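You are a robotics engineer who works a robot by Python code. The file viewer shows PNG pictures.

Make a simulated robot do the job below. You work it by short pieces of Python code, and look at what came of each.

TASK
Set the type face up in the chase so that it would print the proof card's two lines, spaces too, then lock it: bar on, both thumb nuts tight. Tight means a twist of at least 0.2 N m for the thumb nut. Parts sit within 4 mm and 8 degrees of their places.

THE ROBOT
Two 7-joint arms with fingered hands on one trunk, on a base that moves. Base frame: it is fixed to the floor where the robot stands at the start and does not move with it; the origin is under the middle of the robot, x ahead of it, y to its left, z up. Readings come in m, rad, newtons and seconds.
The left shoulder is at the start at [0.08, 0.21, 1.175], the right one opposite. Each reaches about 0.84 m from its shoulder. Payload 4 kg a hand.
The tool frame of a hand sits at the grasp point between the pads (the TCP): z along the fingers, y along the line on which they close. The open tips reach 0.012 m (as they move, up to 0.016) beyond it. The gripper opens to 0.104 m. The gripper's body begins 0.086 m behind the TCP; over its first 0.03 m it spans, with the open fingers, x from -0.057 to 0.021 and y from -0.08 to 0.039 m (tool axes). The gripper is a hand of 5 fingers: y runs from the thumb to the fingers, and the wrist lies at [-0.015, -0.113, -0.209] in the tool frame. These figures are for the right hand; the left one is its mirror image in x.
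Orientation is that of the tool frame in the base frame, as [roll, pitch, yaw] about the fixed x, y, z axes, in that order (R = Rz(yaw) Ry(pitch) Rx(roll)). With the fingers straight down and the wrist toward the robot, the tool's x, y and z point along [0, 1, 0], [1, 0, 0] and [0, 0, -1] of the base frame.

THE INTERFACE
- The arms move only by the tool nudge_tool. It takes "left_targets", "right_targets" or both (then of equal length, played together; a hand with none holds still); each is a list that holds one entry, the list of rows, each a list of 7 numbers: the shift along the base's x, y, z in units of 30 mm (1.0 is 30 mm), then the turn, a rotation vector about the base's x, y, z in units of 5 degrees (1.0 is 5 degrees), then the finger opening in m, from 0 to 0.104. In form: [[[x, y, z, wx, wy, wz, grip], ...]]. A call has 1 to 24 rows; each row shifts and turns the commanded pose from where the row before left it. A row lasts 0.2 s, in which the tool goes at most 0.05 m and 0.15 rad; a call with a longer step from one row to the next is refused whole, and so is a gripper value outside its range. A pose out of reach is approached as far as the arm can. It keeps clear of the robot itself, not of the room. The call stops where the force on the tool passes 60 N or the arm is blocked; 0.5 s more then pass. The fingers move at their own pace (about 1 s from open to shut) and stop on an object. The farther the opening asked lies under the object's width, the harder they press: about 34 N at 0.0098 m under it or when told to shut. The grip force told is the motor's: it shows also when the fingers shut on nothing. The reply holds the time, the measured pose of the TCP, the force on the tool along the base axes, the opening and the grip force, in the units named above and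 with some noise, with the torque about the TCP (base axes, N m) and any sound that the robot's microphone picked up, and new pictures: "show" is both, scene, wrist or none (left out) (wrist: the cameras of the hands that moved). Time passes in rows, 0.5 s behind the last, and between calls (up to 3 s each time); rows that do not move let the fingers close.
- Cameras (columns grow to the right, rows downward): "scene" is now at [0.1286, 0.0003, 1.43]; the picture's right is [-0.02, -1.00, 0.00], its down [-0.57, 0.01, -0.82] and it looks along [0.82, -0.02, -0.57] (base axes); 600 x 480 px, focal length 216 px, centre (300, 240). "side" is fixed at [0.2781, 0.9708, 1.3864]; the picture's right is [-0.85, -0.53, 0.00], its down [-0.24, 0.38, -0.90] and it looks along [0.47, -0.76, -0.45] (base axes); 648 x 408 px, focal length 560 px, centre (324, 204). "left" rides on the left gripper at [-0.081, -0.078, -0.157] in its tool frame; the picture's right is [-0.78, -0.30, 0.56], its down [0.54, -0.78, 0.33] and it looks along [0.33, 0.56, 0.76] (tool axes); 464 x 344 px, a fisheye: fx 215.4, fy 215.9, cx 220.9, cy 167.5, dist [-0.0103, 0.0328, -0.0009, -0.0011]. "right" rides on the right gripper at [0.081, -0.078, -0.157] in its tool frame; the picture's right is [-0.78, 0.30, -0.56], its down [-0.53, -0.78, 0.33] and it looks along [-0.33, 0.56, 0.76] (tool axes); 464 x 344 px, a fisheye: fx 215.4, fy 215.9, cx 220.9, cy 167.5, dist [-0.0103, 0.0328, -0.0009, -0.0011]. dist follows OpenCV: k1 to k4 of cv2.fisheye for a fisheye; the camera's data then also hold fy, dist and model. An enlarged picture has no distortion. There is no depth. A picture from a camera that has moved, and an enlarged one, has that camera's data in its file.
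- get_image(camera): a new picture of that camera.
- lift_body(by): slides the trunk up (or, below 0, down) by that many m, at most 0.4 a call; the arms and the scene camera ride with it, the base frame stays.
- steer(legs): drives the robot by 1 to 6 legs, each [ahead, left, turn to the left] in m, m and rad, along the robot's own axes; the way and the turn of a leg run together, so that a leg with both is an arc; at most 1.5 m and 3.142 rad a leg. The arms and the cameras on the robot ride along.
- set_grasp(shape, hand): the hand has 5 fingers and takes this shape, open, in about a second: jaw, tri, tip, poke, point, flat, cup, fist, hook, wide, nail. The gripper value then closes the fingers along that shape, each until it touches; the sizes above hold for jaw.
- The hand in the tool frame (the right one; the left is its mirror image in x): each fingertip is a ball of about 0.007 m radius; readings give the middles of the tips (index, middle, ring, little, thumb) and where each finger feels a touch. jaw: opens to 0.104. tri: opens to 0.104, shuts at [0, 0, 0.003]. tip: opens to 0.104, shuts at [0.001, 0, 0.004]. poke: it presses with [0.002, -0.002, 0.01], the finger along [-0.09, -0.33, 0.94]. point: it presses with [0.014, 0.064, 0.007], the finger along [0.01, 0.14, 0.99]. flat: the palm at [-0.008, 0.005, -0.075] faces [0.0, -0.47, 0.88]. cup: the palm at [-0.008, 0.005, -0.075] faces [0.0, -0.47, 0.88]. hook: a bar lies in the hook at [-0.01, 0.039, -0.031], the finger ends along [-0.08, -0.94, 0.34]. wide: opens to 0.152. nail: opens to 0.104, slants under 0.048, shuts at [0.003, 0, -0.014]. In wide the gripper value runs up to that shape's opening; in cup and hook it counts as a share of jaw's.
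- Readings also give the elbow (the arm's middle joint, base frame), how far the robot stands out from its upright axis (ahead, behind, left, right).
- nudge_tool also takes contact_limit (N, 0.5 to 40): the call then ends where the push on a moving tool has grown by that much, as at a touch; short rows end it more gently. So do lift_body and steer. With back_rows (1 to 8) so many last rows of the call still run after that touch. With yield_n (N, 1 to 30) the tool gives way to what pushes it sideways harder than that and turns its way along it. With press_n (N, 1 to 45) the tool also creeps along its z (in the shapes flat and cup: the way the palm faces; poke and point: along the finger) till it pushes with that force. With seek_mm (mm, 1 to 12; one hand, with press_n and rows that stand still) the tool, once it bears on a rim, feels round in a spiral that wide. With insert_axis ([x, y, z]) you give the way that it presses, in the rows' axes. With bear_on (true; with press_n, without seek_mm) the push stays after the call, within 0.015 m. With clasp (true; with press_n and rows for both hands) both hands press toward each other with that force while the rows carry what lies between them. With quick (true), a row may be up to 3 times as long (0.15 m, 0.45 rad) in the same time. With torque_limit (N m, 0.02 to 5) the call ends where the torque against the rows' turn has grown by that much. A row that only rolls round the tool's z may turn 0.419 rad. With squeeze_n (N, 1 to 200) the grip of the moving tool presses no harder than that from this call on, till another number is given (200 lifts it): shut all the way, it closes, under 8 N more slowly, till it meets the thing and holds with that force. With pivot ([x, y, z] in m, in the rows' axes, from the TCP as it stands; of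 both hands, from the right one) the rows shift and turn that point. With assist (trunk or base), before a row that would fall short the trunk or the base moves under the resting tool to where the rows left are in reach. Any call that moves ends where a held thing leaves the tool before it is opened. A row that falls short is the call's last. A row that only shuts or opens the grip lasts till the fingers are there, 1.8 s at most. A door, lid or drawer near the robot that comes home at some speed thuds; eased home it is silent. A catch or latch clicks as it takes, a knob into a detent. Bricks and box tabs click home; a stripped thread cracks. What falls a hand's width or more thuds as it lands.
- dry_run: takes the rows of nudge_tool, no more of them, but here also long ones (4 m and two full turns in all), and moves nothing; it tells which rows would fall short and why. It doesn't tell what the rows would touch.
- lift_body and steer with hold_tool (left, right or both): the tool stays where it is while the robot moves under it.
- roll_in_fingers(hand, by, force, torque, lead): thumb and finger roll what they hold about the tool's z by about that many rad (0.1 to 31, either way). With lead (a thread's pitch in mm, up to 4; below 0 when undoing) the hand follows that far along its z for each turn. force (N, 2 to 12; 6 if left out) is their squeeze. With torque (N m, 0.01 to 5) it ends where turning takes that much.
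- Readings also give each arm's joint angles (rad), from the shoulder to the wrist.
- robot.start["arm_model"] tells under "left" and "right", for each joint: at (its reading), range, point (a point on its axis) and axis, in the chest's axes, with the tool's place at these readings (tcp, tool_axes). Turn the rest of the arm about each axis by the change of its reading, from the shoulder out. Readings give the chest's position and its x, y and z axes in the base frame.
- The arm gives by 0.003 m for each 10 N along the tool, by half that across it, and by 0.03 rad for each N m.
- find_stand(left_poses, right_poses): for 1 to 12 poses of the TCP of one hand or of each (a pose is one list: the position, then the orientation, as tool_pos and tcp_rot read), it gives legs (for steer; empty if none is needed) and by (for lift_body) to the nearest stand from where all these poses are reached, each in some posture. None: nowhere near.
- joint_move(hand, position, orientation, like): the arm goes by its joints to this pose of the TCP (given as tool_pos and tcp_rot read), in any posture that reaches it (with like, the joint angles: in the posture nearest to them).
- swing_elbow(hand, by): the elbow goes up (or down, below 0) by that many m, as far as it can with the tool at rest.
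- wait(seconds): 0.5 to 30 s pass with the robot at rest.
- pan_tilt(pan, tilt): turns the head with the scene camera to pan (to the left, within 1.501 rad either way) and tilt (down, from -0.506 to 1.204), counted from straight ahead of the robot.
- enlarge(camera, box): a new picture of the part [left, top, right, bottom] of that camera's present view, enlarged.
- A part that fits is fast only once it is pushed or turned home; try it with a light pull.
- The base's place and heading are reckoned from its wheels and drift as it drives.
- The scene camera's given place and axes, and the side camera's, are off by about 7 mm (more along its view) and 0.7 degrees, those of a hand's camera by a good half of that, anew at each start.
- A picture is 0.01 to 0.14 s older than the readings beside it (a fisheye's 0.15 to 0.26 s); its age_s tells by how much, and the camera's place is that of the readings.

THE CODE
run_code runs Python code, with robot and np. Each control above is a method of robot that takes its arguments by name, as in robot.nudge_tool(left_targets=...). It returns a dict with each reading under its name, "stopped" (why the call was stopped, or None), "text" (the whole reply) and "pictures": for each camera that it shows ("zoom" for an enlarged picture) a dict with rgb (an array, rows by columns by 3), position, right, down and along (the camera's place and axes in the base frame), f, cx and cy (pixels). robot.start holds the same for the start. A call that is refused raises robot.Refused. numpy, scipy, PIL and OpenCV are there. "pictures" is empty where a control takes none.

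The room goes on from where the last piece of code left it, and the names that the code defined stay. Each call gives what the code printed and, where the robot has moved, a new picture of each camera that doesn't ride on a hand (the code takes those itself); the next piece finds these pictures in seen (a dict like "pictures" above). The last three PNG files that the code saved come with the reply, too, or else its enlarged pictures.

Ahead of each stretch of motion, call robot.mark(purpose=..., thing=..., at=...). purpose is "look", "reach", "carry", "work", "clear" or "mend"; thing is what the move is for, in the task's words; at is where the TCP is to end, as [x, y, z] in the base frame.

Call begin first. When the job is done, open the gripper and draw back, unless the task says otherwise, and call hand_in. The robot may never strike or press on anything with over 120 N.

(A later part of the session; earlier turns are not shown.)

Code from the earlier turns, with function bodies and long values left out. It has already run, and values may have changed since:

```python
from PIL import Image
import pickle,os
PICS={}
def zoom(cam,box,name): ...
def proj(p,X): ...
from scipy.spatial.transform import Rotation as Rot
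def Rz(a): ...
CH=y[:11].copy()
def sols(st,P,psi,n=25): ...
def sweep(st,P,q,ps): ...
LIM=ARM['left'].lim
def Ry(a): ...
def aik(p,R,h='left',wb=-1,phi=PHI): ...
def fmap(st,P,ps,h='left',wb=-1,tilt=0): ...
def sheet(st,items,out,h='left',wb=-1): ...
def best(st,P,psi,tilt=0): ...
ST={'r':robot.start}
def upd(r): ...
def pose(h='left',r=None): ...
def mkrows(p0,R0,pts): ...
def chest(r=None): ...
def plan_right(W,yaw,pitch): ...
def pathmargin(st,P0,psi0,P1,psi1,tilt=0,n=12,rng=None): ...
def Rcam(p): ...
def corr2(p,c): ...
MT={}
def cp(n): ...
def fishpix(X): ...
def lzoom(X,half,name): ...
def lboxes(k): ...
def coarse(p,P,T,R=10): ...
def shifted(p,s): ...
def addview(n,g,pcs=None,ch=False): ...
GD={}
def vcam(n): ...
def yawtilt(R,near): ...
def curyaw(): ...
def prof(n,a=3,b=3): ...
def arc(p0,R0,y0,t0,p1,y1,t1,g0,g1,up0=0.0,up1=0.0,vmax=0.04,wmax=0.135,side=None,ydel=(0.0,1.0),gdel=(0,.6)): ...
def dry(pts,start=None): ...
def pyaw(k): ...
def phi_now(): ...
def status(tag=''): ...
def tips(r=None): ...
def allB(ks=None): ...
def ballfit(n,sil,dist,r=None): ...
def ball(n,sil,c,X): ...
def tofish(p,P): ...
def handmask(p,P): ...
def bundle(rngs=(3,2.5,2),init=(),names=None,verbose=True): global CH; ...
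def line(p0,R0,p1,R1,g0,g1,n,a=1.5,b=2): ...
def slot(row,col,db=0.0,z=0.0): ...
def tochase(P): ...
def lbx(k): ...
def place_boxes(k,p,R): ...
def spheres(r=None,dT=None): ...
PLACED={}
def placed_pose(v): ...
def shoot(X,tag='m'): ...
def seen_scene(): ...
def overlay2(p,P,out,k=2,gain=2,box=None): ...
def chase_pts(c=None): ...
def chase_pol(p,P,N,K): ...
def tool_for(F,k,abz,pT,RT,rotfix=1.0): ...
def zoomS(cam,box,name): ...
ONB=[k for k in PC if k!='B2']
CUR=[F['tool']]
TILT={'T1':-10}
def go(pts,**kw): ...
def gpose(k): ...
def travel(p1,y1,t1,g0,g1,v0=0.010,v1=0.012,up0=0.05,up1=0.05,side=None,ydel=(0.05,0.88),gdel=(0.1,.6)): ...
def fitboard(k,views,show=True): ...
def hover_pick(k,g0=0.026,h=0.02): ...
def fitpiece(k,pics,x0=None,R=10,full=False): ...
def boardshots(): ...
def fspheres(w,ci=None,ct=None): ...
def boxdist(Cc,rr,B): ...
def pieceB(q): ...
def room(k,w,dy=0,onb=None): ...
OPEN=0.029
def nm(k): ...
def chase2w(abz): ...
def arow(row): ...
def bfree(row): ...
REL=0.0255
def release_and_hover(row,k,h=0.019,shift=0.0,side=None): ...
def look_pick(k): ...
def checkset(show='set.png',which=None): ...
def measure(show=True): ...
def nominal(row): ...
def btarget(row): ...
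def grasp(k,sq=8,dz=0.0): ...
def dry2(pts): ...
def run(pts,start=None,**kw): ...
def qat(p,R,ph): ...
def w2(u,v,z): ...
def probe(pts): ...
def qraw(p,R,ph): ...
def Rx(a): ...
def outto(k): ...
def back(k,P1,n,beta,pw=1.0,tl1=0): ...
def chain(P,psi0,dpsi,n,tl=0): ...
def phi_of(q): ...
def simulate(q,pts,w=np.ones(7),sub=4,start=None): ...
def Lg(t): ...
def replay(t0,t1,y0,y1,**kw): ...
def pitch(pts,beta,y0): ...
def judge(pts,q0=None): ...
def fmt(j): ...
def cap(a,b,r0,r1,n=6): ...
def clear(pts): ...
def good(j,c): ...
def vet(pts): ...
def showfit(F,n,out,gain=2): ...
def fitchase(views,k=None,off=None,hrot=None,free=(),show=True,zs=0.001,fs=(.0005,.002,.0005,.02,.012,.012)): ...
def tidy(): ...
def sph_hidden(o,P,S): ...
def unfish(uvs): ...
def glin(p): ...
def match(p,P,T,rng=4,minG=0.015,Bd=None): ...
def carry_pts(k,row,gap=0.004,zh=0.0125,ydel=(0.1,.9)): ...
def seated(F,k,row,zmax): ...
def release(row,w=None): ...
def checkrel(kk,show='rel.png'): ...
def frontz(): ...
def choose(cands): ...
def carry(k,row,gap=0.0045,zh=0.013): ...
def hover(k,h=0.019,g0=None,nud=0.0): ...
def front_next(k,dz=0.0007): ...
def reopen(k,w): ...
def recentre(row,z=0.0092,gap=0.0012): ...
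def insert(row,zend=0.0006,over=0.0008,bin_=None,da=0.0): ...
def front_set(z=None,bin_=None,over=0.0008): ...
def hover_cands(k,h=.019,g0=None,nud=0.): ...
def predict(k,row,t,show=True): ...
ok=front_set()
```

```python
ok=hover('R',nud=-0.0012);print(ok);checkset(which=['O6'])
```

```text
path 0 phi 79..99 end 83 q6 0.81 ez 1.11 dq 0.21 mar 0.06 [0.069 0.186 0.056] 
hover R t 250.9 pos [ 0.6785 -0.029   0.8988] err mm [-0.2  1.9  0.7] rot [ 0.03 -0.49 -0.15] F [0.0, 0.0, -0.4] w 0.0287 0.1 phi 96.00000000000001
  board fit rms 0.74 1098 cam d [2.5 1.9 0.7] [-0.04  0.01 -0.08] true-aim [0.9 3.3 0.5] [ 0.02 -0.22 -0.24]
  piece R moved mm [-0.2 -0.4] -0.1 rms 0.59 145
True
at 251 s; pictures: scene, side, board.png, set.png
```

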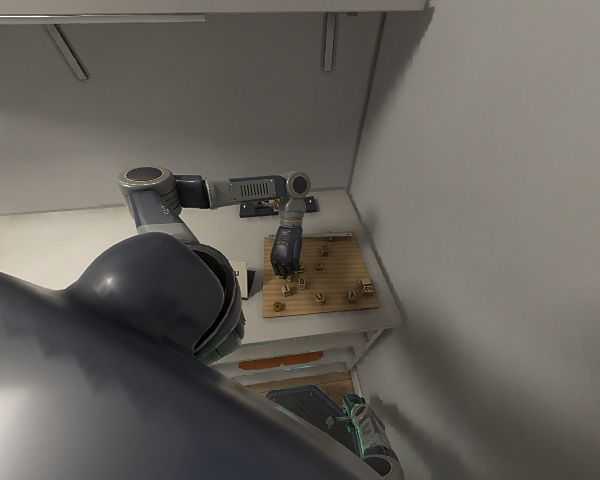

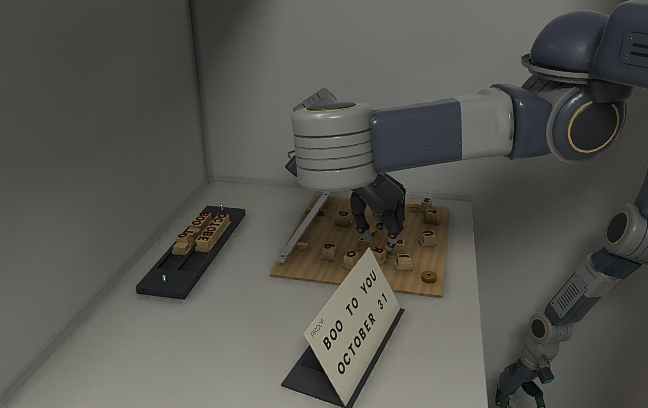

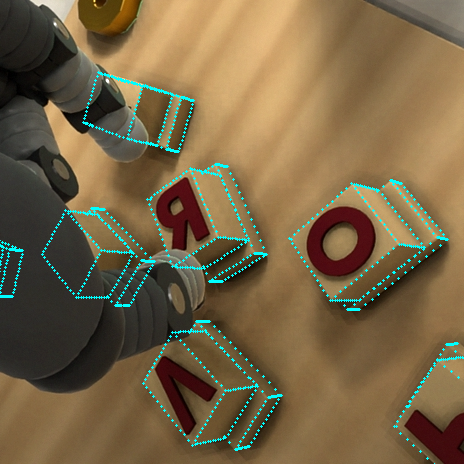

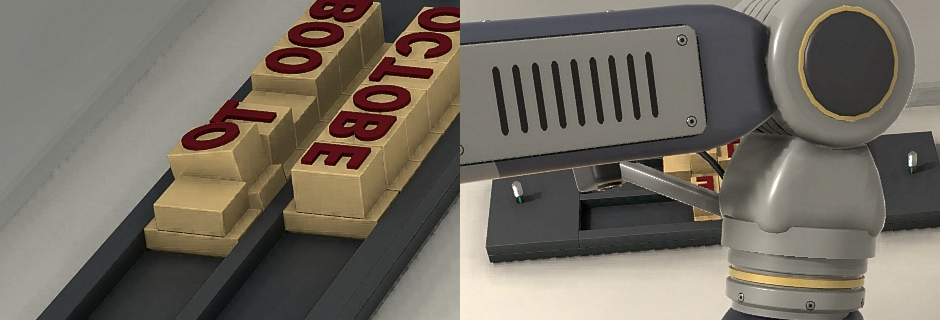

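```python
X=placed_pose(PLACED['O6'])[0]+[0,0,.012]
u,v=proj(cp('sd0'),X);a=zoom('side',[int(u-36),int(v-24),int(u+36),int(v+22)],'sd_t')
im=np.clip(a['rgb']*1.7,0,255).astype(np.uint8);Image.fromarray(im).resize((1296,int(im.shape[0]*1296/im.shape[1])),Image.LANCZOS).save('v.png');os.remove('sd_t.png')
```

```text
at 251 s; pictures: v.png
```

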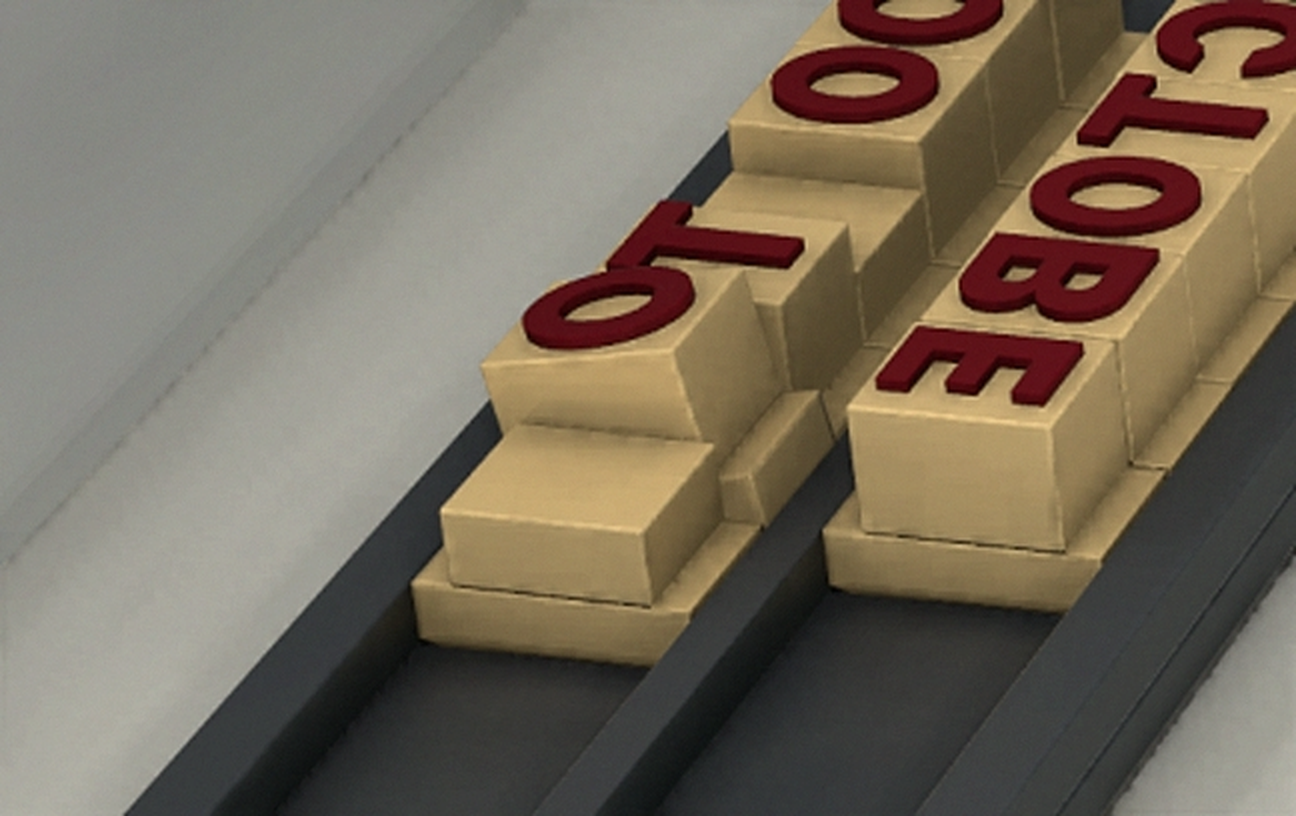

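```python
from scipy.optimize import least_squares
print(lbx('O6'))
p=corr2(PICS['sd_t'],MT['side']+GD['side']);p=shifted(p,np.array([0.3,-0.45]))
s=1296/p['rgb'].shape[1]
def cor(k,v,loc):
    t,R=placed_pose(v);return proj(p,t+np.array(loc)@R.T)*s
# reference: S2, T1 corners
print(cor('S2',PLACED['S2'],[[.011,.009,.017],[-.011,.009,.017],[-.011,-.009,.017],[.015,.009,.008],[-.015,.009,.008]]))
print(cor('E',PLACED['E'],[[.011,.009,.023],[-.011,.009,.023],[-.011,-.009,.023],[.015,.009,.008],[-.015,.009,.008]]))
loc=[[.011,.009,.023],[-.011,.009,.023],[-.011,-.009,.023],[-.015,-.009,.008],[-.015,.009,.008],[-.011,-.009,.008]]
obs=np.array([[482,364],[673,348],[745,272],[818,391],[748,474],[783,393]])
f=lambda x:(cor('O6',[x[0],.0077,x[1],0,0,x[2]],loc)-obs+x[3:5]).ravel().tolist()+(x[3:5]*1.0).tolist()
r=least_squares(f,[.0183,.003,.2,0,0],x_scale=[.001,.001,.01,1,1]);print(r.x,np.degrees(r.x[2]),np.round(r.fun,1))
t,R=placed_pose([r.x[0],.0077,r.x[1],0,0,r.x[2]])
for nme,l in(('front bottom',[-.015,0,0]),('front top',[-.015,0,.008]),('back bottom',[.015,0,0]),('back top',[.015,0,.008]),('body front top',[-.011,0,.023])):print(nme,np.round(tochase(t+R@l)*1000,2))
print(CH)
```

```text
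[(array([0.    , 0.    , 0.0046]), array([[1., 0., 0.],
       [0., 1., 0.],
       [0., 0., 1.]]), array([0.0149, 0.0089, 0.0033])), (array([0.    , 0.    , 0.0154]), array([[1., 0., 0.],
       [0., 1., 0.],
       [0., 0., 1.]]), array([0.0109, 0.0089, 0.0075]))]
[[437.31198575 509.448217  ]
 [642.06855711 531.01299522]
 [716.21913634 441.6757735 ]
 [411.52927738 582.50509005]
 [689.68848876 612.21485075]]
[[ 844.03858904  404.46892927]
 [1051.01029257  423.54320153]
 [1114.99867465  340.01739774]
 [ 820.73186866  530.66878182]
 [1101.26297304  557.13844   ]]
[ 0.01763954  0.00243412  0.17375662 -0.00441031 -0.03952839] 9.95552104751176 [-4.1 -0.6 -0.4  3.3  0.5 -6.2  1.8 -0.2  0.4  3.8  1.8 -0.1 -0.  -0. ]
front bottom [2.87 7.7  5.03]
front top [ 4.25  7.7  12.91]
back bottom [32.41  7.7  -0.16]
back top [33.8   7.7   7.72]
body front top [10.78  7.7  26.99]
[0.95309113 0.33456634 0.35863105 0.86482656 0.2993789  0.08360006 0.18245368 0.03070414 0.00589953 0.00744407 0.0140103 ]
at 251 s; pictures: none, as the robot has not moved
```

```python
O6T=np.array([r.x[0],.0077,r.x[1],0,0,r.x[2]])
if grasp('R',dz=0.0007):
    F=carry('R',1,gap=0.005,zh=0.013)
```

```text
tips [[0.0008, 0.0221, 0.0042], [-0.0002, -0.0221, 0.0028]]
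grasp t 253.6 pos [ 0.6786 -0.0333  0.8792] err mm [-0.2 -1.9 -0.6] rot [-0.05  0.27 -0.17] F [0.8, -0.1, 0.1] w 0.0167 8.0 phi 96.00000000000001
  touch [[-0.0011, 0.0106, 0.0037], None, None, None, [0.0, -0.0114, 0.0017]]
  off [-3.9 -0.3 22.8]
  path 4 phi 94..130 end 111 q6 0.25 ez 1.15 dq 0.49 mar 0.05 [0.068 0.177 0.054]
at 254 s; pictures: scene, side
```

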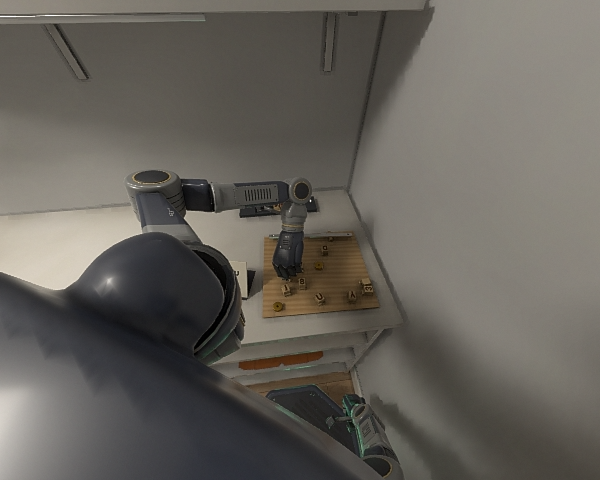

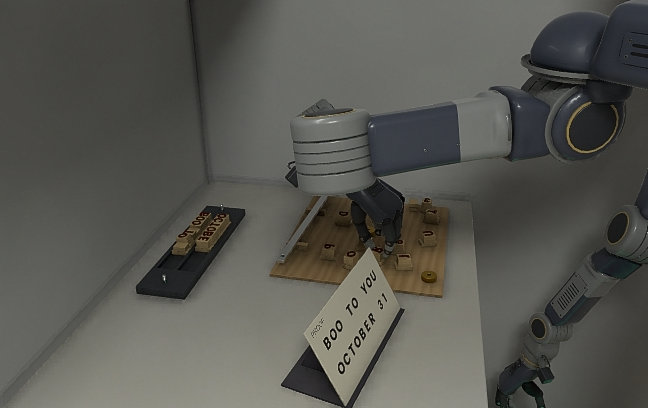

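```python
print(np.round(ST['r']['left_joint angles'],2),LIM)
for yd in((0.1,.9),(0.08,.7),(0.06,.5),(0.03,.4),(0.02,.3)):
  for sd in(None,):
    p2=carry_pts('R',1,.005,.013,ydel=yd)[0];j2=judge(p2);c2=clear(p2[::2]+p2[-1:]);print(yd,good(j2,c2),fmt(j2),c2,len(p2))
```

```text
[ 1.15  1.49 -1.8   1.59  2.03 -1.73 -2.47] [[-1.8675   1.8675 ]
 [-1.15192  2.16421]
 [-2.56563  2.56563]
 [ 0.03491  2.56563]
 [-2.86234  2.86234]
 [-2.00713  2.00713]
 [-3.00197  3.00197]]
(0.1, 0.9) False phi 94..147 end 147 q6 0.29 ez 1.15 dq 0.35 mar 0.03 [0.073 0.196 0.054] 36
(0.08, 0.7) False phi 94..133 end 125 q6 0.29 ez 1.15 dq 0.42 mar 0.05 [0.073 0.196 0.054] 38
(0.06, 0.5) False phi 94..130 end 111 q6 0.25 ez 1.15 dq 0.49 mar 0.05 [0.068 0.177 0.054] 40
(0.03, 0.4) False phi 93..123 end 102 q6 0.34 ez 1.15 dq 0.45 mar 0.09 [0.058 0.166 0.054] 41
(0.02, 0.3) False phi 92..118 end 93 q6 0.38 ez 1.15 dq 0.39 mar 0.08 [0.054 0.157 0.054] 42
at 254 s; pictures: none, as the robot has not moved
```

```python
def bump(pts,rv,i0=1,i1=None,pk=.5):
    i1=i1 or len(pts)-6;out=[]
    for i,(p,R,g) in enumerate(pts):
        s=np.clip((i-i0)/(i1-i0),0,1);s=np.interp(s,[0,pk,1],[0,.5,1]);out.append((p,Rot.from_rotvec(np.array(rv)*np.sin(np.pi*s)**2).as_matrix()@R,g))
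    return out
res=[]
for yd in((0.08,0.7),(0.06,.5),(0.04,.4)):
  p2=carry_pts('R',1,.005,.013,ydel=yd)[0]
  for ang in range(0,360,45):
    for am in(14,):
        rv=np.radians(am)*np.array([np.cos(np.radians(ang)),np.sin(np.radians(ang)),0])
        p3=bump(p2,rv);j2=judge(p3);c2=clear(p3[::2]+p3[-1:]);print(yd,ang,am,good(j2,c2),fmt(j2),c2)
```

```text
(0.08, 0.7) 0 14 False phi 95..123 end 113 q6 0.57 ez 1.15 dq 0.26 mar 0.15 [0.073 0.193 0.054]
(0.08, 0.7) 45 14 False phi 95..134 end 130 q6 0.52 ez 1.15 dq 0.27 mar 0.03 [0.073 0.193 0.054]
(0.08, 0.7) 90 14 False phi 94..136 end 134 q6 0.47 ez 1.15 dq 0.32 mar 0.03 [0.073 0.196 0.054]
(0.08, 0.7) 135 14 False phi 93..137 end 134 q6 0.33 ez 1.15 dq 0.44 mar 0.03 [0.073 0.196 0.054]
(0.08, 0.7) 180 14 False phi 90..135 end 130 q6 0.21 ez 1.15 dq 0.62 mar 0.05 [0.073 0.196 0.054]
(0.08, 0.7) 225 14 False phi 88..150 end 150 q6 -0.45 ez 1.14 dq 0.70 mar -0.51 [0.068 0.196 0.054]
(0.08, 0.7) 270 14 False phi 92..155 end 155 q6 -0.32 ez 1.15 dq 0.83 mar -0.07 [0.072 0.196 0.054]
(0.08, 0.7) 315 14 True phi 93..111 end 93 q6 0.53 ez 1.15 dq 0.28 mar 0.16 [0.073 0.196 0.054]
(0.06, 0.5) 0 14 False phi 95..121 end 105 q6 0.61 ez 1.15 dq 0.28 mar 0.16 [0.073 0.166 0.054]
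(0.06, 0.5) 45 14 False phi 95..129 end 123 q6 0.56 ez 1.15 dq 0.29 mar 0.03 [0.073 0.167 0.054]
(0.06, 0.5) 90 14 False phi 94..130 end 126 q6 0.51 ez 1.15 dq 0.32 mar 0.03 [0.073 0.173 0.054]
(0.06, 0.5) 135 14 False phi 92..131 end 127 q6 0.32 ez 1.15 dq 0.50 mar 0.03 [0.07  0.182 0.054]
(0.06, 0.5) 180 14 False phi 90..134 end 117 q6 0.05 ez 1.15 dq 1.67 mar 0.03 [0.059 0.188 0.054]
(0.06, 0.5) 225 14 False phi 89..158 end 158 q6 -0.60 ez 1.15 dq 0.22 mar -0.14 [0.052 0.188 0.054]
(0.06, 0.5) 270 14 False phi 92..160 end 160 q6 -0.73 ez 1.15 dq 0.44 mar -0.18 [0.055 0.181 0.054]
(0.06, 0.5) 315 14 True phi 79..109 end 79 q6 0.57 ez 1.10 dq 0.30 mar 0.12 [0.066 0.172 0.054]
(0.04, 0.4) 0 14 False phi 95..119 end 101 q6 0.63 ez 1.15 dq 0.30 mar 0.19 [0.067 0.153 0.054]
(0.04, 0.4) 45 14 False phi 94..129 end 122 q6 0.56 ez 1.15 dq 0.30 mar 0.03 [0.069 0.153 0.054]
(0.04, 0.4) 90 14 False phi 94..130 end 125 q6 0.49 ez 1.15 dq 0.34 mar 0.03 [0.066 0.161 0.054]
(0.04, 0.4) 135 14 False phi 92..130 end 124 q6 0.32 ez 1.15 dq 0.46 mar 0.04 [0.057 0.172 0.054]
(0.04, 0.4) 180 14 False phi 90..159 end 159 q6 -0.54 ez 1.15 dq 0.19 mar -0.15 [0.046 0.18  0.054]
(0.04, 0.4) 225 14 False phi 90..162 end 162 q6 -0.78 ez 1.15 dq 0.29 mar -0.22 [0.042 0.179 0.054]
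(0.04, 0.4) 270 14 False phi 93..167 end 167 q6 -0.99 ez 1.15 dq 0.46 mar -0.31 [0.049 0.171 0.054]
(0.04, 0.4) 315 14 True phi 71..107 end 72 q6 0.60 ez 1.07 dq 0.29 mar 0.10 [0.06  0.16  0.054]
at 254 s; pictures: none, as the robot has not moved
```

```python
def leanv(ang,am):return np.radians(am)*np.array([np.cos(np.radians(ang)),np.sin(np.radians(ang)),0])
def choose(cands):
    sc=[]
    for i,pts in enumerate(cands):
        j=judge(pts);c=clear(pts[::2]+pts[-1:]);sc.append((not good(j,c),max(0,j['pmax']-102)+max(0,j['pend']-98)+max(0,80-j['pmin'])+40*max(0,.65-j['q6'])+i*.3,i,fmt(j)+' '+str(c)))
    for bad,s,i,d in sorted(sc):
        ok,t=dry2(cands[i]);print('  path',i,d,'' if ok else t)
        if bad:return None
        if ok:return cands[i]
def carry(k,row,gap=0.0045,zh=0.013,leans=()):
    C_=[carry_pts(k,row,gap,zh,ydel=yd) for yd in((0.1,.9),(0.08,.8),(0.08,.7),(0.08,.6),(0.06,.5))]
    cands=[c[0] for c in C_]+[bump(c[0],leanv(*l)) for l in leans for c in C_[1:4]]
    pts=choose(cands)
    if pts is None:return None
    robot.mark(purpose='carry',thing=nm(k),at=C_[0][1].tolist());r=go(pts);status('carried')
    if k in ONB:ONB.remove(k)
    if r['stopped'] or r['left_gripper_width']<.012:return None
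    tidy();PLACED.update(ODD);return measure()
ODD={'O6':O6T.copy()}
F=carry('R',1,gap=0.005,zh=0.013,leans=((325,15),(335,17)))
```

```text
path 7 phi 89..111 end 89 q6 0.59 ez 1.14 dq 0.28 mar 0.18 [0.073 0.183 0.054] 
carried t 261.9 pos [0.9906 0.0188 0.8935] err mm [-0.8 -1.1 -0. ] rot [ 0.11 -0.05  0.36] F [-0.2, 1.3, 0.2] w 0.0161 7.7 phi 88.0
  fit rms 0.42 tool d [ 0.9 -0.7 -0.2] [ 0.02 -0.1   0.11] px [ 0.3 -0.4  0.1 -0. ] 
  held R abz [-18.7   28.1   10.85] rot [-0.7  1.2  0.7] in tool [-5.5 -0.1 24.2] [  1.5 -10.9  -0.2] 
  set S2 [18.24 26.04 -0.15] [-0.1  0.  -0.2] 
  set E [-18.35   7.93  -0.  ] [0.4 0.7 0.2] 
  true-aim [ 0.1 -2.3 -0.5]
at 262 s; pictures: scene, side, fit.png
```

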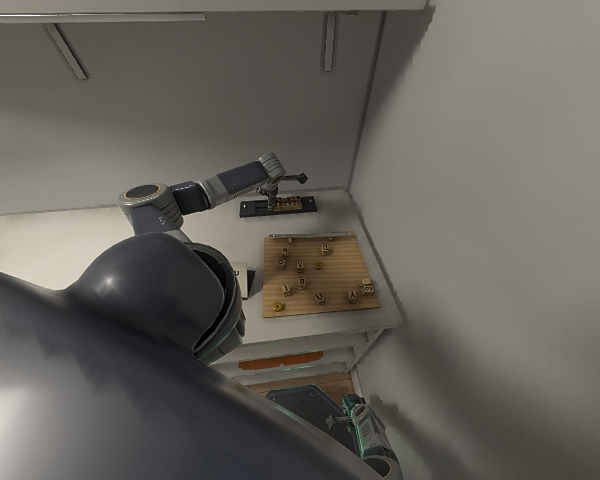

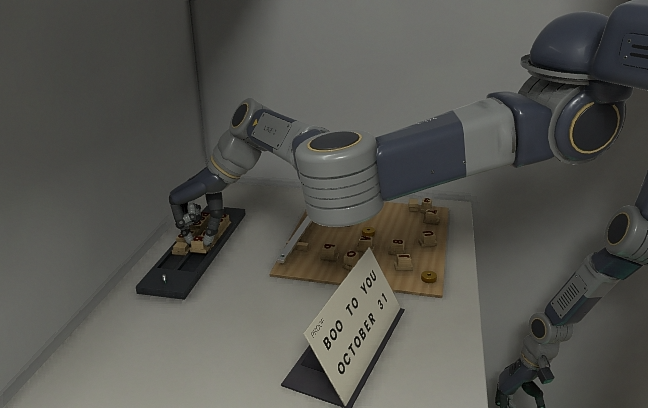

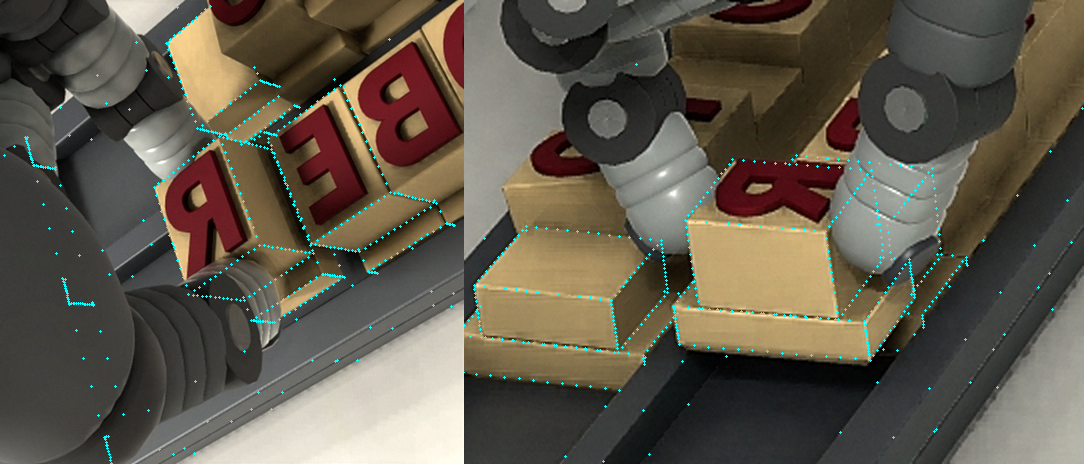

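```python
ok=front_set(z=0.0028);print(ok)
```

```text
in t 263.9 pos [0.9908 0.0154 0.8845] err mm [-0.4  1.2 -0.5] rot [-0.2   0.17  0.  ] F [-0.5, 1.3, -0.7] w 0.016 8.1 phi 88.0
  fit rms 0.44 tool d [ 1.6  0.  -0.6] [-0.07 -0.05  0.01] px [ 0.3 -0.5  0.   0. ] 
  held R abz [-18.47  25.9    2.46] rot [0.4 0.1 1. ] in tool [-4.8  0.4 24.5] [  1.2 -10.   -1. ] 
  set S2 [18.14 26.26  0.02] [ 0.5 -0.1 -0.1] 
  set E [-18.23   7.44   0.04] [-0.3 -0.  -0.2] 
  true-aim [-0.4  0.  -0.1]
  released 0.0238 [[-0.0013, 0.0198, 0.0052], [0.0009, -0.0213, 0.0037]] None [0.7, 0.0, 0.4]
  fit rms 0.34 tool d [ 0.6 -1.1  0.8] [-0.15  0.02  0.18] px [ 0.3 -0.5  0.1  0. ] 
  set R [-18.22  26.01  -0.19] [ 1.3  0.8 -0.3] 
True
at 265 s; pictures: scene, side, fit0.png, rel.png
```

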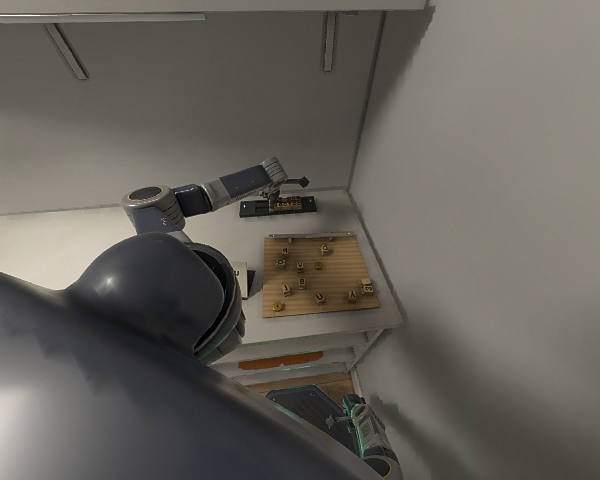

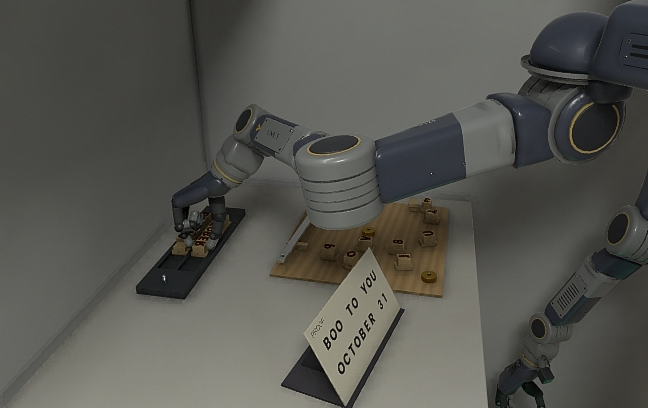

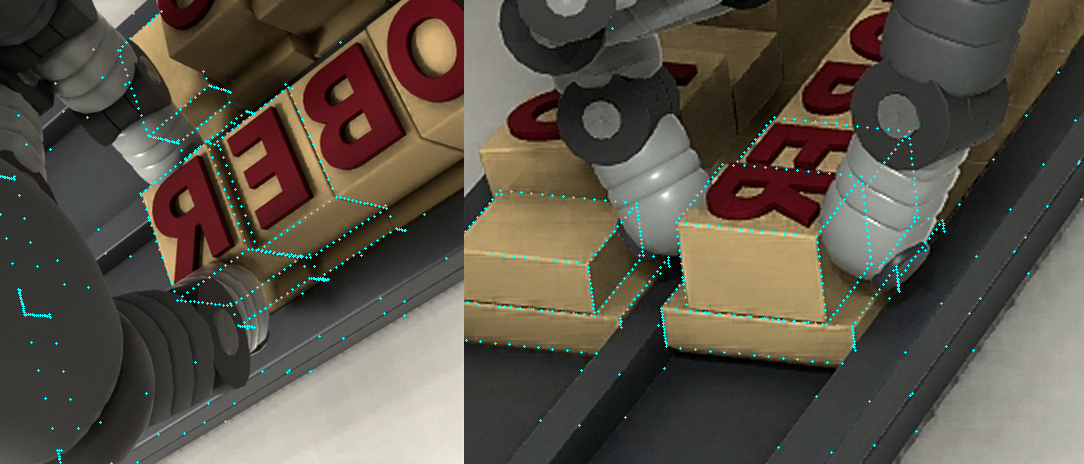

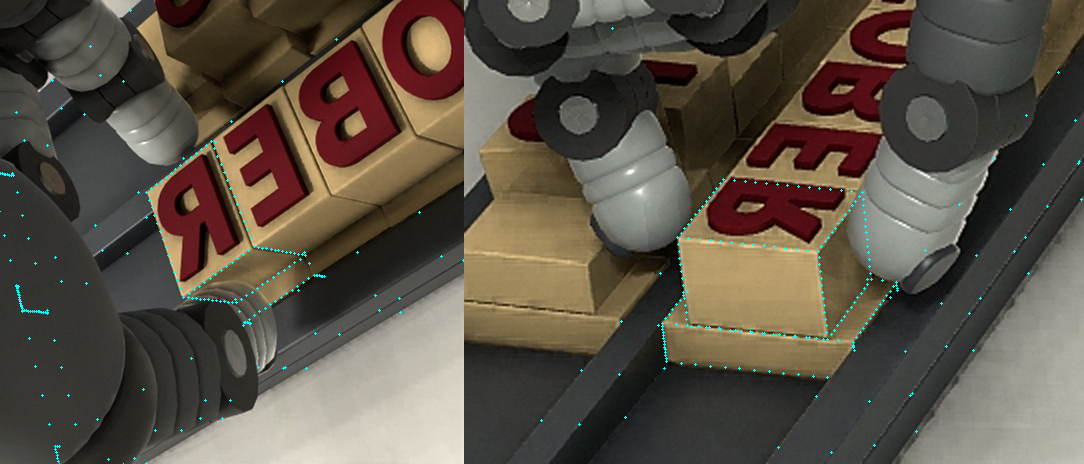

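```python
p0,R0=CUR[0];ti=np.array([-0.0008,0.0198,0.0045]);print(np.round(tochase(p0+R0@ti)*1000,1))
a0,b0,z0=tochase(p0+R0@ti);g=0.0255
W=lambda a,b,z:(chase2w([a,b,z])-R0@ti,R0,g)
pts=[W(a0-.0008,b0,z0+.007),W(a0,b0-.002,.036),W(.008,.015,.041),W(.0138,.0085,.0405),W(.0146,.0077,.038)]
robot.mark(purpose='mend',thing='cocked type O in the back row',at=W(.0115,.0077,.031)[0].tolist())
pts+=[W(.0146,.0077,.0355),W(.0130,.0077,.0332),W(.0118,.0077,.0315),W(.0115,.0077,.0303),W(.0115,.0077,.0303),W(.0115,.0077,.0303)]
r=go(pts,contact_limit=6);status('press');print(r['stopped'],r.get('left_touch'),r.get('sound'))
PLACED['O6']=np.array([.0183,.0077,0,0,0,0.]);print(checkrel('O6'))
```

```text
[ 0.9 26.  23.4]
press t 268.6 pos [ 1.0022 -0.0047  0.8941] err mm [ 0.9 -0.4  2.3] rot [-0.15 -0.12  0.06] F [0.5, 0.8, 5.0] w 0.0238 0.1 phi 88.0
None [[-0.003, 0.0217, 0.0129], None, None, None, None] None
  fit rms 0.37 tool d [ 0.2  0.4 -1.4] [-0.06  0.06  0.14] px [ 0.3 -0.3  0.   0.1] 
  set O6 [18.61  8.11 -0.17] [ 1.2  1.1 -0.6] 
True
at 269 s; pictures: scene, side, rel.png
```

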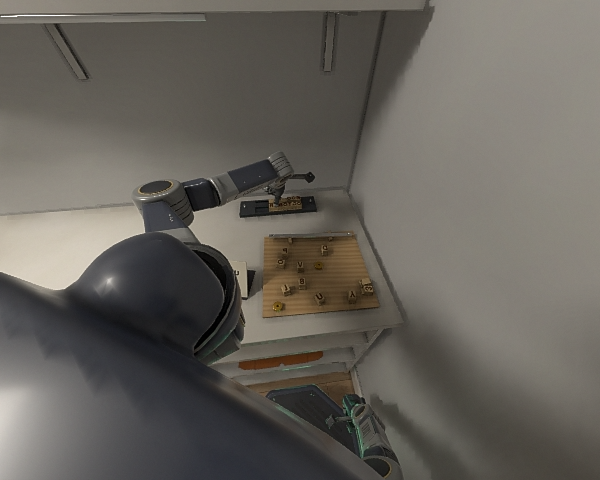

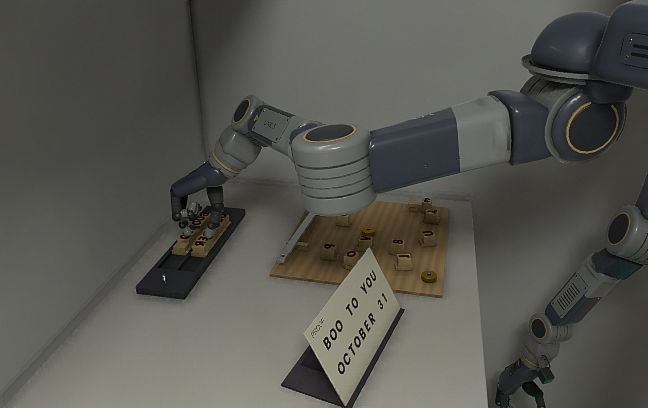

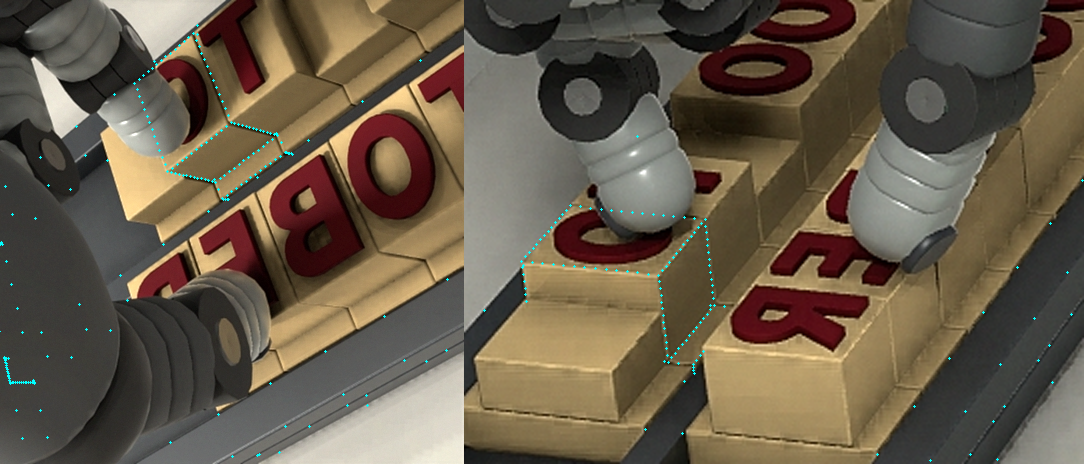

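```python
ODD={};tidy();predict('S3',1,0)
ok=hover('S3');print(ok);checkset(which=['O6'])
```

```text
S3 tilt 0 hover True phi 81..88 end 81 q6 0.92 ez 1.10 dq 0.12 mar 0.58 [0.182 0.023 0.045]
     carry True phi 81..83 end 83 q6 0.92 ez 1.10 dq 0.11 mar 0.44 [0.16  0.023 0.054]
     carry True phi 80..82 end 80 q6 0.92 ez 1.10 dq 0.12 mar 0.49 [0.164 0.023 0.054]
  path 0 phi 81..88 end 81 q6 0.92 ez 1.10 dq 0.12 mar 0.58 [0.182 0.023 0.045] 
hover S3 t 273.1 pos [ 0.6338 -0.2536  0.8948] err mm [ 0.2 -0.7  1.3] rot [ 0.    0.19 -0.19] F [-0.4, 0.4, 0.5] w 0.0257 0.1 phi 80.0
  board fit rms 0.57 685 cam d [ 0.5  0.1 -1.2] [-0.09 -0.07  0.07] true-aim [-0.5 -0.5  0.3] [-0.03  0.11 -0.14]
  piece S3 moved mm [-0.1 -0. ] -0.3 rms 0.65 133
True
at 273 s; pictures: scene, side, board.png, set.png
```

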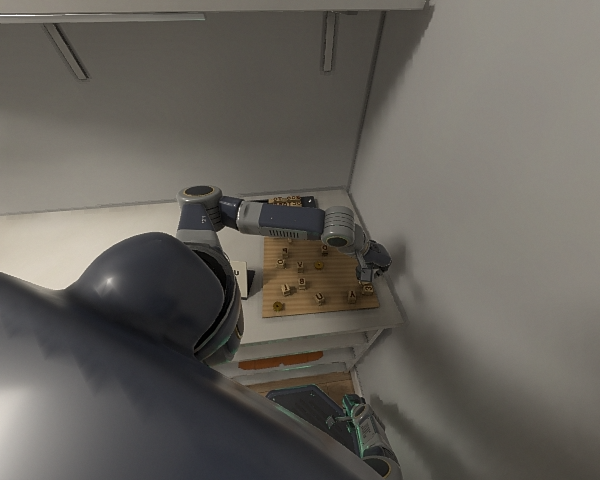

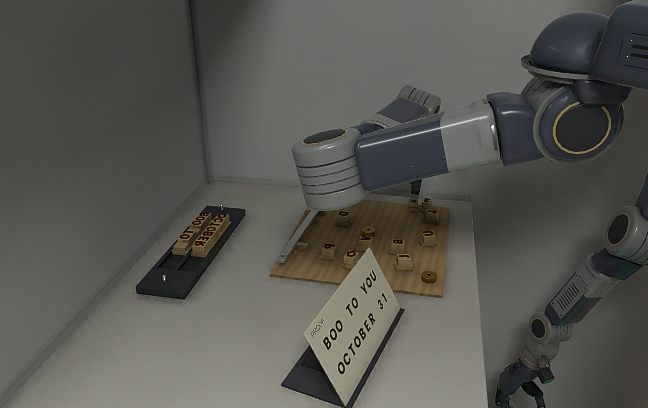

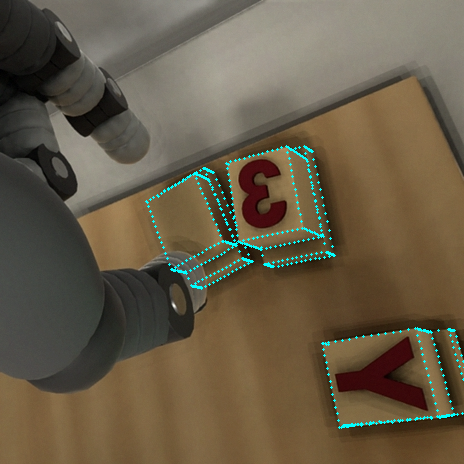

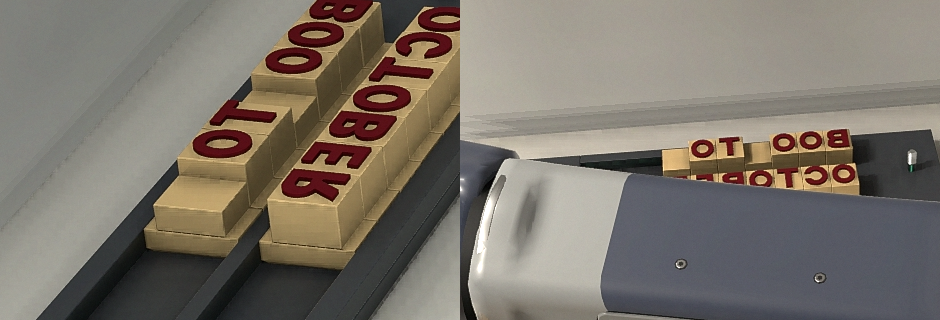

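```python
if grasp('S3',dz=-0.0003):
    F=carry('S3',1,gap=0.005,zh=0.013)
```

```text
tips [[-0.0003, 0.0207, 0.0055], [0.0003, -0.0233, 0.0031]]
grasp t 275.1 pos [ 0.6343 -0.2528  0.8746] err mm [ 0.6 -0.   0.4] rot [ 0.    0.19 -0.19] F [0.4, 0.4, 0.3] w 0.0165 8.3 phi 80.0
  touch [[-0.0009, 0.0089, 0.0053], None, None, None, [-0.0005, -0.0135, 0.0028]]
  off [-0.5 -0.9 18.6]
  path 0 phi 81..82 end 82 q6 0.93 ez 1.09 dq 0.11 mar 0.44 [0.16  0.024 0.054] 
carried t 279.6 pos [0.9922 0.0373 0.8896] err mm [ 0.2 -0.4  0.6] rot [-0.01  0.52 -0.14] F [1.1, 0.5, -0.1] w 0.0156 7.8 phi 84.0
  fit rms 0.44 tool d [ 0.2 -0.  -0.4] [-0.06  0.04  0.1 ] px [ 0.3 -0.5 -0.1  0.1] 
  held S3 abz [-18.51  47.34  12.24] rot [-0.9  0.6 -0.8] in tool [-1.4 -0.7 19.2] [ 0.2 -1.   0.8] 
  set S2 [18.39 26.06 -0.17] [ 1.2  0.1 -0.2] 
  set R [-18.33  26.05  -0.27] [0.8 0.7 0.5] 
  true-aim [ 0.  -0.8 -0.1]
at 280 s; pictures: scene, side, fit.png
```

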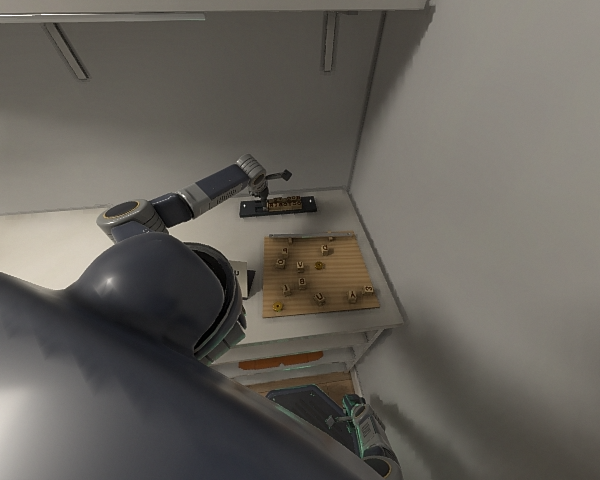

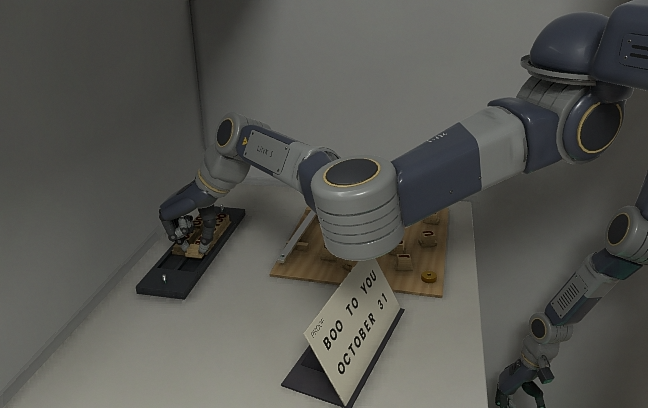

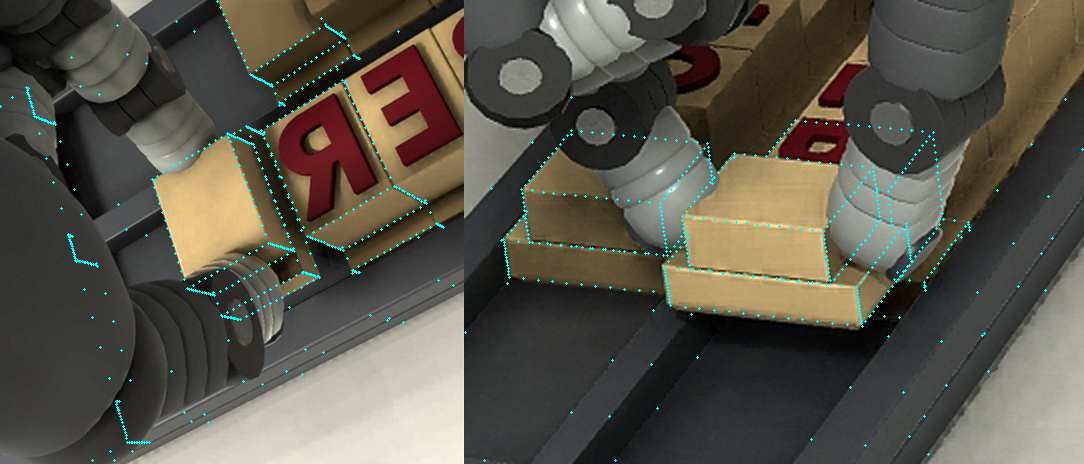

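```python
ok=front_set(z=0.0029);print(ok)
```

```text
in t 281.1 pos [0.9934 0.0337 0.8799] err mm [1.2 1.7 0.4] rot [-0.3  -0.02  0.02] F [-0.5, 1.0, -0.2] w 0.0156 8.3 phi 84.0
  fit rms 0.39 tool d [0.6 1.3 0.2] [-0.07 -0.03  0.16] px [ 0.4 -0.5  0.2 -0. ] 
  held S3 abz [-18.26  43.81   3.01] rot [-0.2  0.   0.9] in tool [-1.3 -0.9 19.3] [ 0.2 -0.6 -0.4] 
  set S2 [18.38 26.16 -0.14] [ 1.1  0.1 -0.2] 
  set R [-18.17  25.67  -0.25] [ 0.7  0.1 -0.5] 
  true-aim [0.1 0.8 0.1]
  released 0.0228 [[-0.0016, 0.0198, 0.0051], [-0.0001, -0.02, 0.0023]] None [-0.4, -0.2, -0.2]
  fit rms 0.37 tool d [ 0.7  1.2 -0.2] [-0.05  0.08  0.14] px [ 0.3 -0.5  0.   0.1] 
  set S3 [-18.19  44.02  -0.26] [ 1.2 -0.1 -0.5] 
True
at 283 s; pictures: scene, side, fit0.png, rel.png
```

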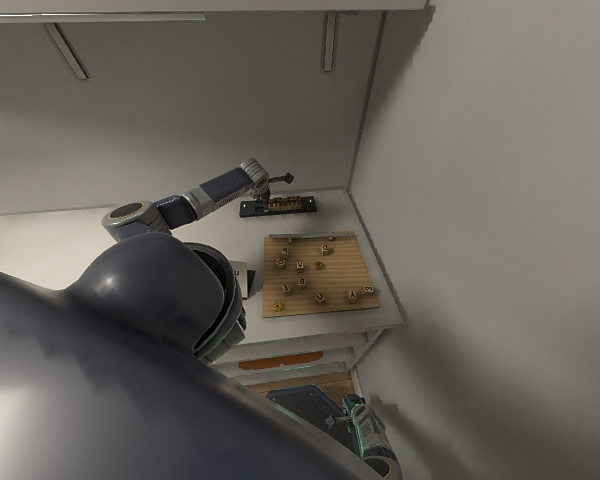

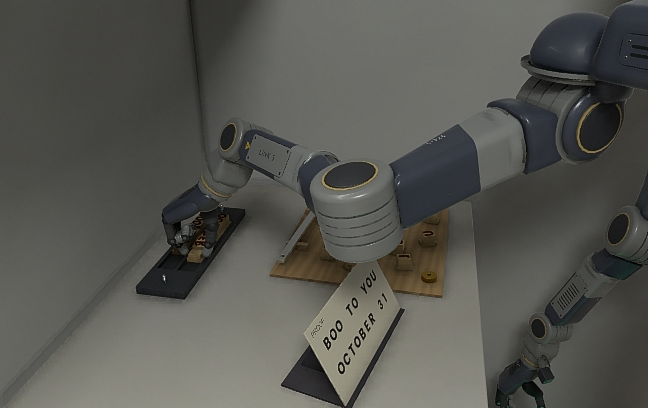

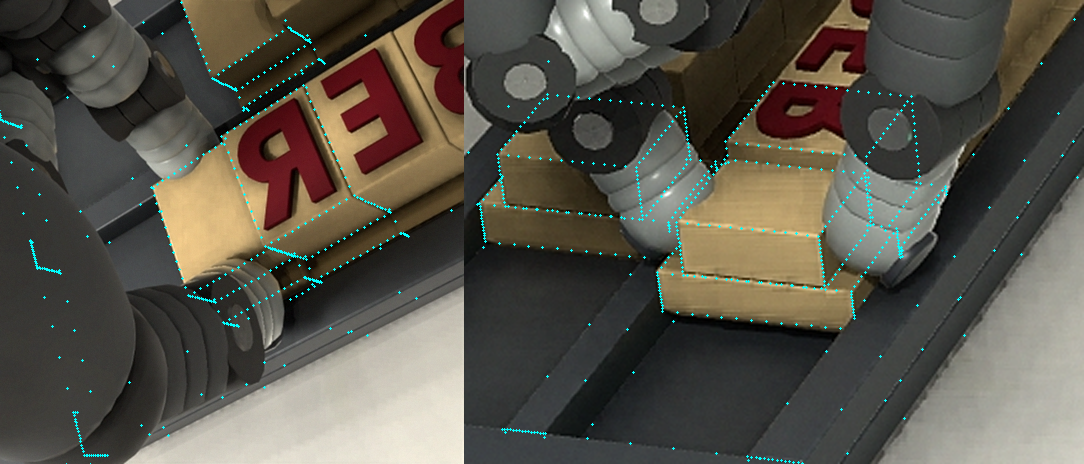

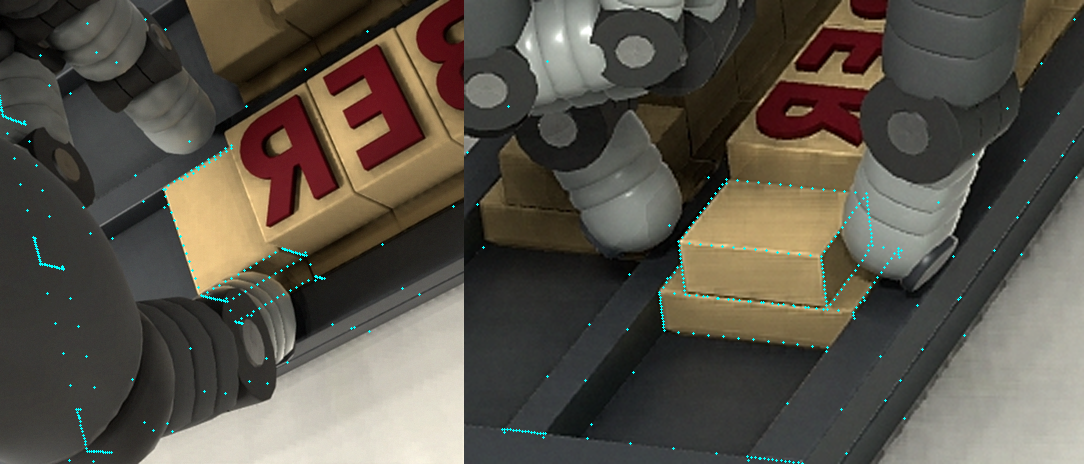

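```python
for t in(0,5,10):predict('Y',0,t)
```

```text
Y tilt 0 hover True phi 73..82 end 76 q6 0.99 ez 1.08 dq 0.16 mar 0.29 [0.138 0.039 0.054]
     carry True phi 74..85 end 85 q6 0.97 ez 1.08 dq 0.15 mar 0.30 [0.143 0.039 0.017]
     carry True phi 74..79 end 79 q6 1.03 ez 1.08 dq 0.16 mar 0.33 [0.147 0.039 0.017]
Y tilt 5 hover True phi 74..82 end 76 q6 0.98 ez 1.08 dq 0.16 mar 0.34 [0.131 0.057 0.054]
     carry True phi 73..84 end 84 q6 0.99 ez 1.08 dq 0.15 mar 0.35 [0.131 0.057 0.017]
     carry True phi 74..78 end 78 q6 1.04 ez 1.08 dq 0.16 mar 0.38 [0.147 0.057 0.017]
Y tilt 10 hover True phi 74..82 end 75 q6 0.98 ez 1.08 dq 0.15 mar 0.34 [0.123 0.075 0.054]
     carry True phi 73..82 end 82 q6 0.99 ez 1.08 dq 0.15 mar 0.35 [0.12  0.075 0.017]
     carry True phi 73..77 end 76 q6 1.03 ez 1.08 dq 0.16 mar 0.39 [0.137 0.075 0.017]
at 283 s; pictures: none, as the robot has not moved
```

```python
def hover(k,h=0.019,g0=None,nud=0.0,leans=(),v0=.012):
    p1,R1=gpose(k);z=np.array([0,0,1.]);tl=np.radians(TILT.get(k,0));g0=g0 or REL;C_=[]
    for yd in((0.05,0.88),(0.1,.95),(.2,.97),(.08,.8),(.05,.7)):
        pts=travel(p1+z*(h+.010),pyaw(k),tl,g0,g0,v0=v0,v1=0,up1=0.025,ydel=yd)
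        pts[0]=(pts[0][0]+Rz(CH[2])[:,0]*nud,pts[0][1],g0)
        C_.append([(p,R,g0 if i<3 else OPEN) for i,(p,R,g) in enumerate(pts)]+[(p1+z*(h+d),R1,OPEN) for d in(.002,0,0,0)]+[(p1,R1,OPEN)])
    C_+=[bump(c,leanv(*l),i0=2) for l in leans for c in C_[:3]]
    pts=choose(C_)
    if pts is None:return False
    robot.mark(purpose='reach',thing=nm(k),at=p1.tolist());r=go(pts[:-1]);status('hover '+k)
    return look_pick(k) and not r['stopped']
ok=hover('Y');print(ok)
```

```text
path 2 phi 77..82 end 79 q6 0.98 ez 1.09 dq 0.15 mar 0.34 [0.143 0.039 0.054] 
hover Y t 289.9 pos [ 0.5922 -0.1987  0.8993] err mm [-0.1  0.6  1.3] rot [-0.06  0.26 -0.16] F [-0.5, -0.3, 0.7] w 0.0239 0.1 phi 80.0
  board fit rms 0.67 378 cam d [ 0.9  0.7 -1.5] [ 0.02  0.02 -0.04] true-aim [ 0.8  1.7 -0.8] [-0.1   0.31 -0.2 ]
  piece Y moved mm [-0. -0.] -0.5 rms 0.55 126
True
at 290 s; pictures: scene, side, board.png
```

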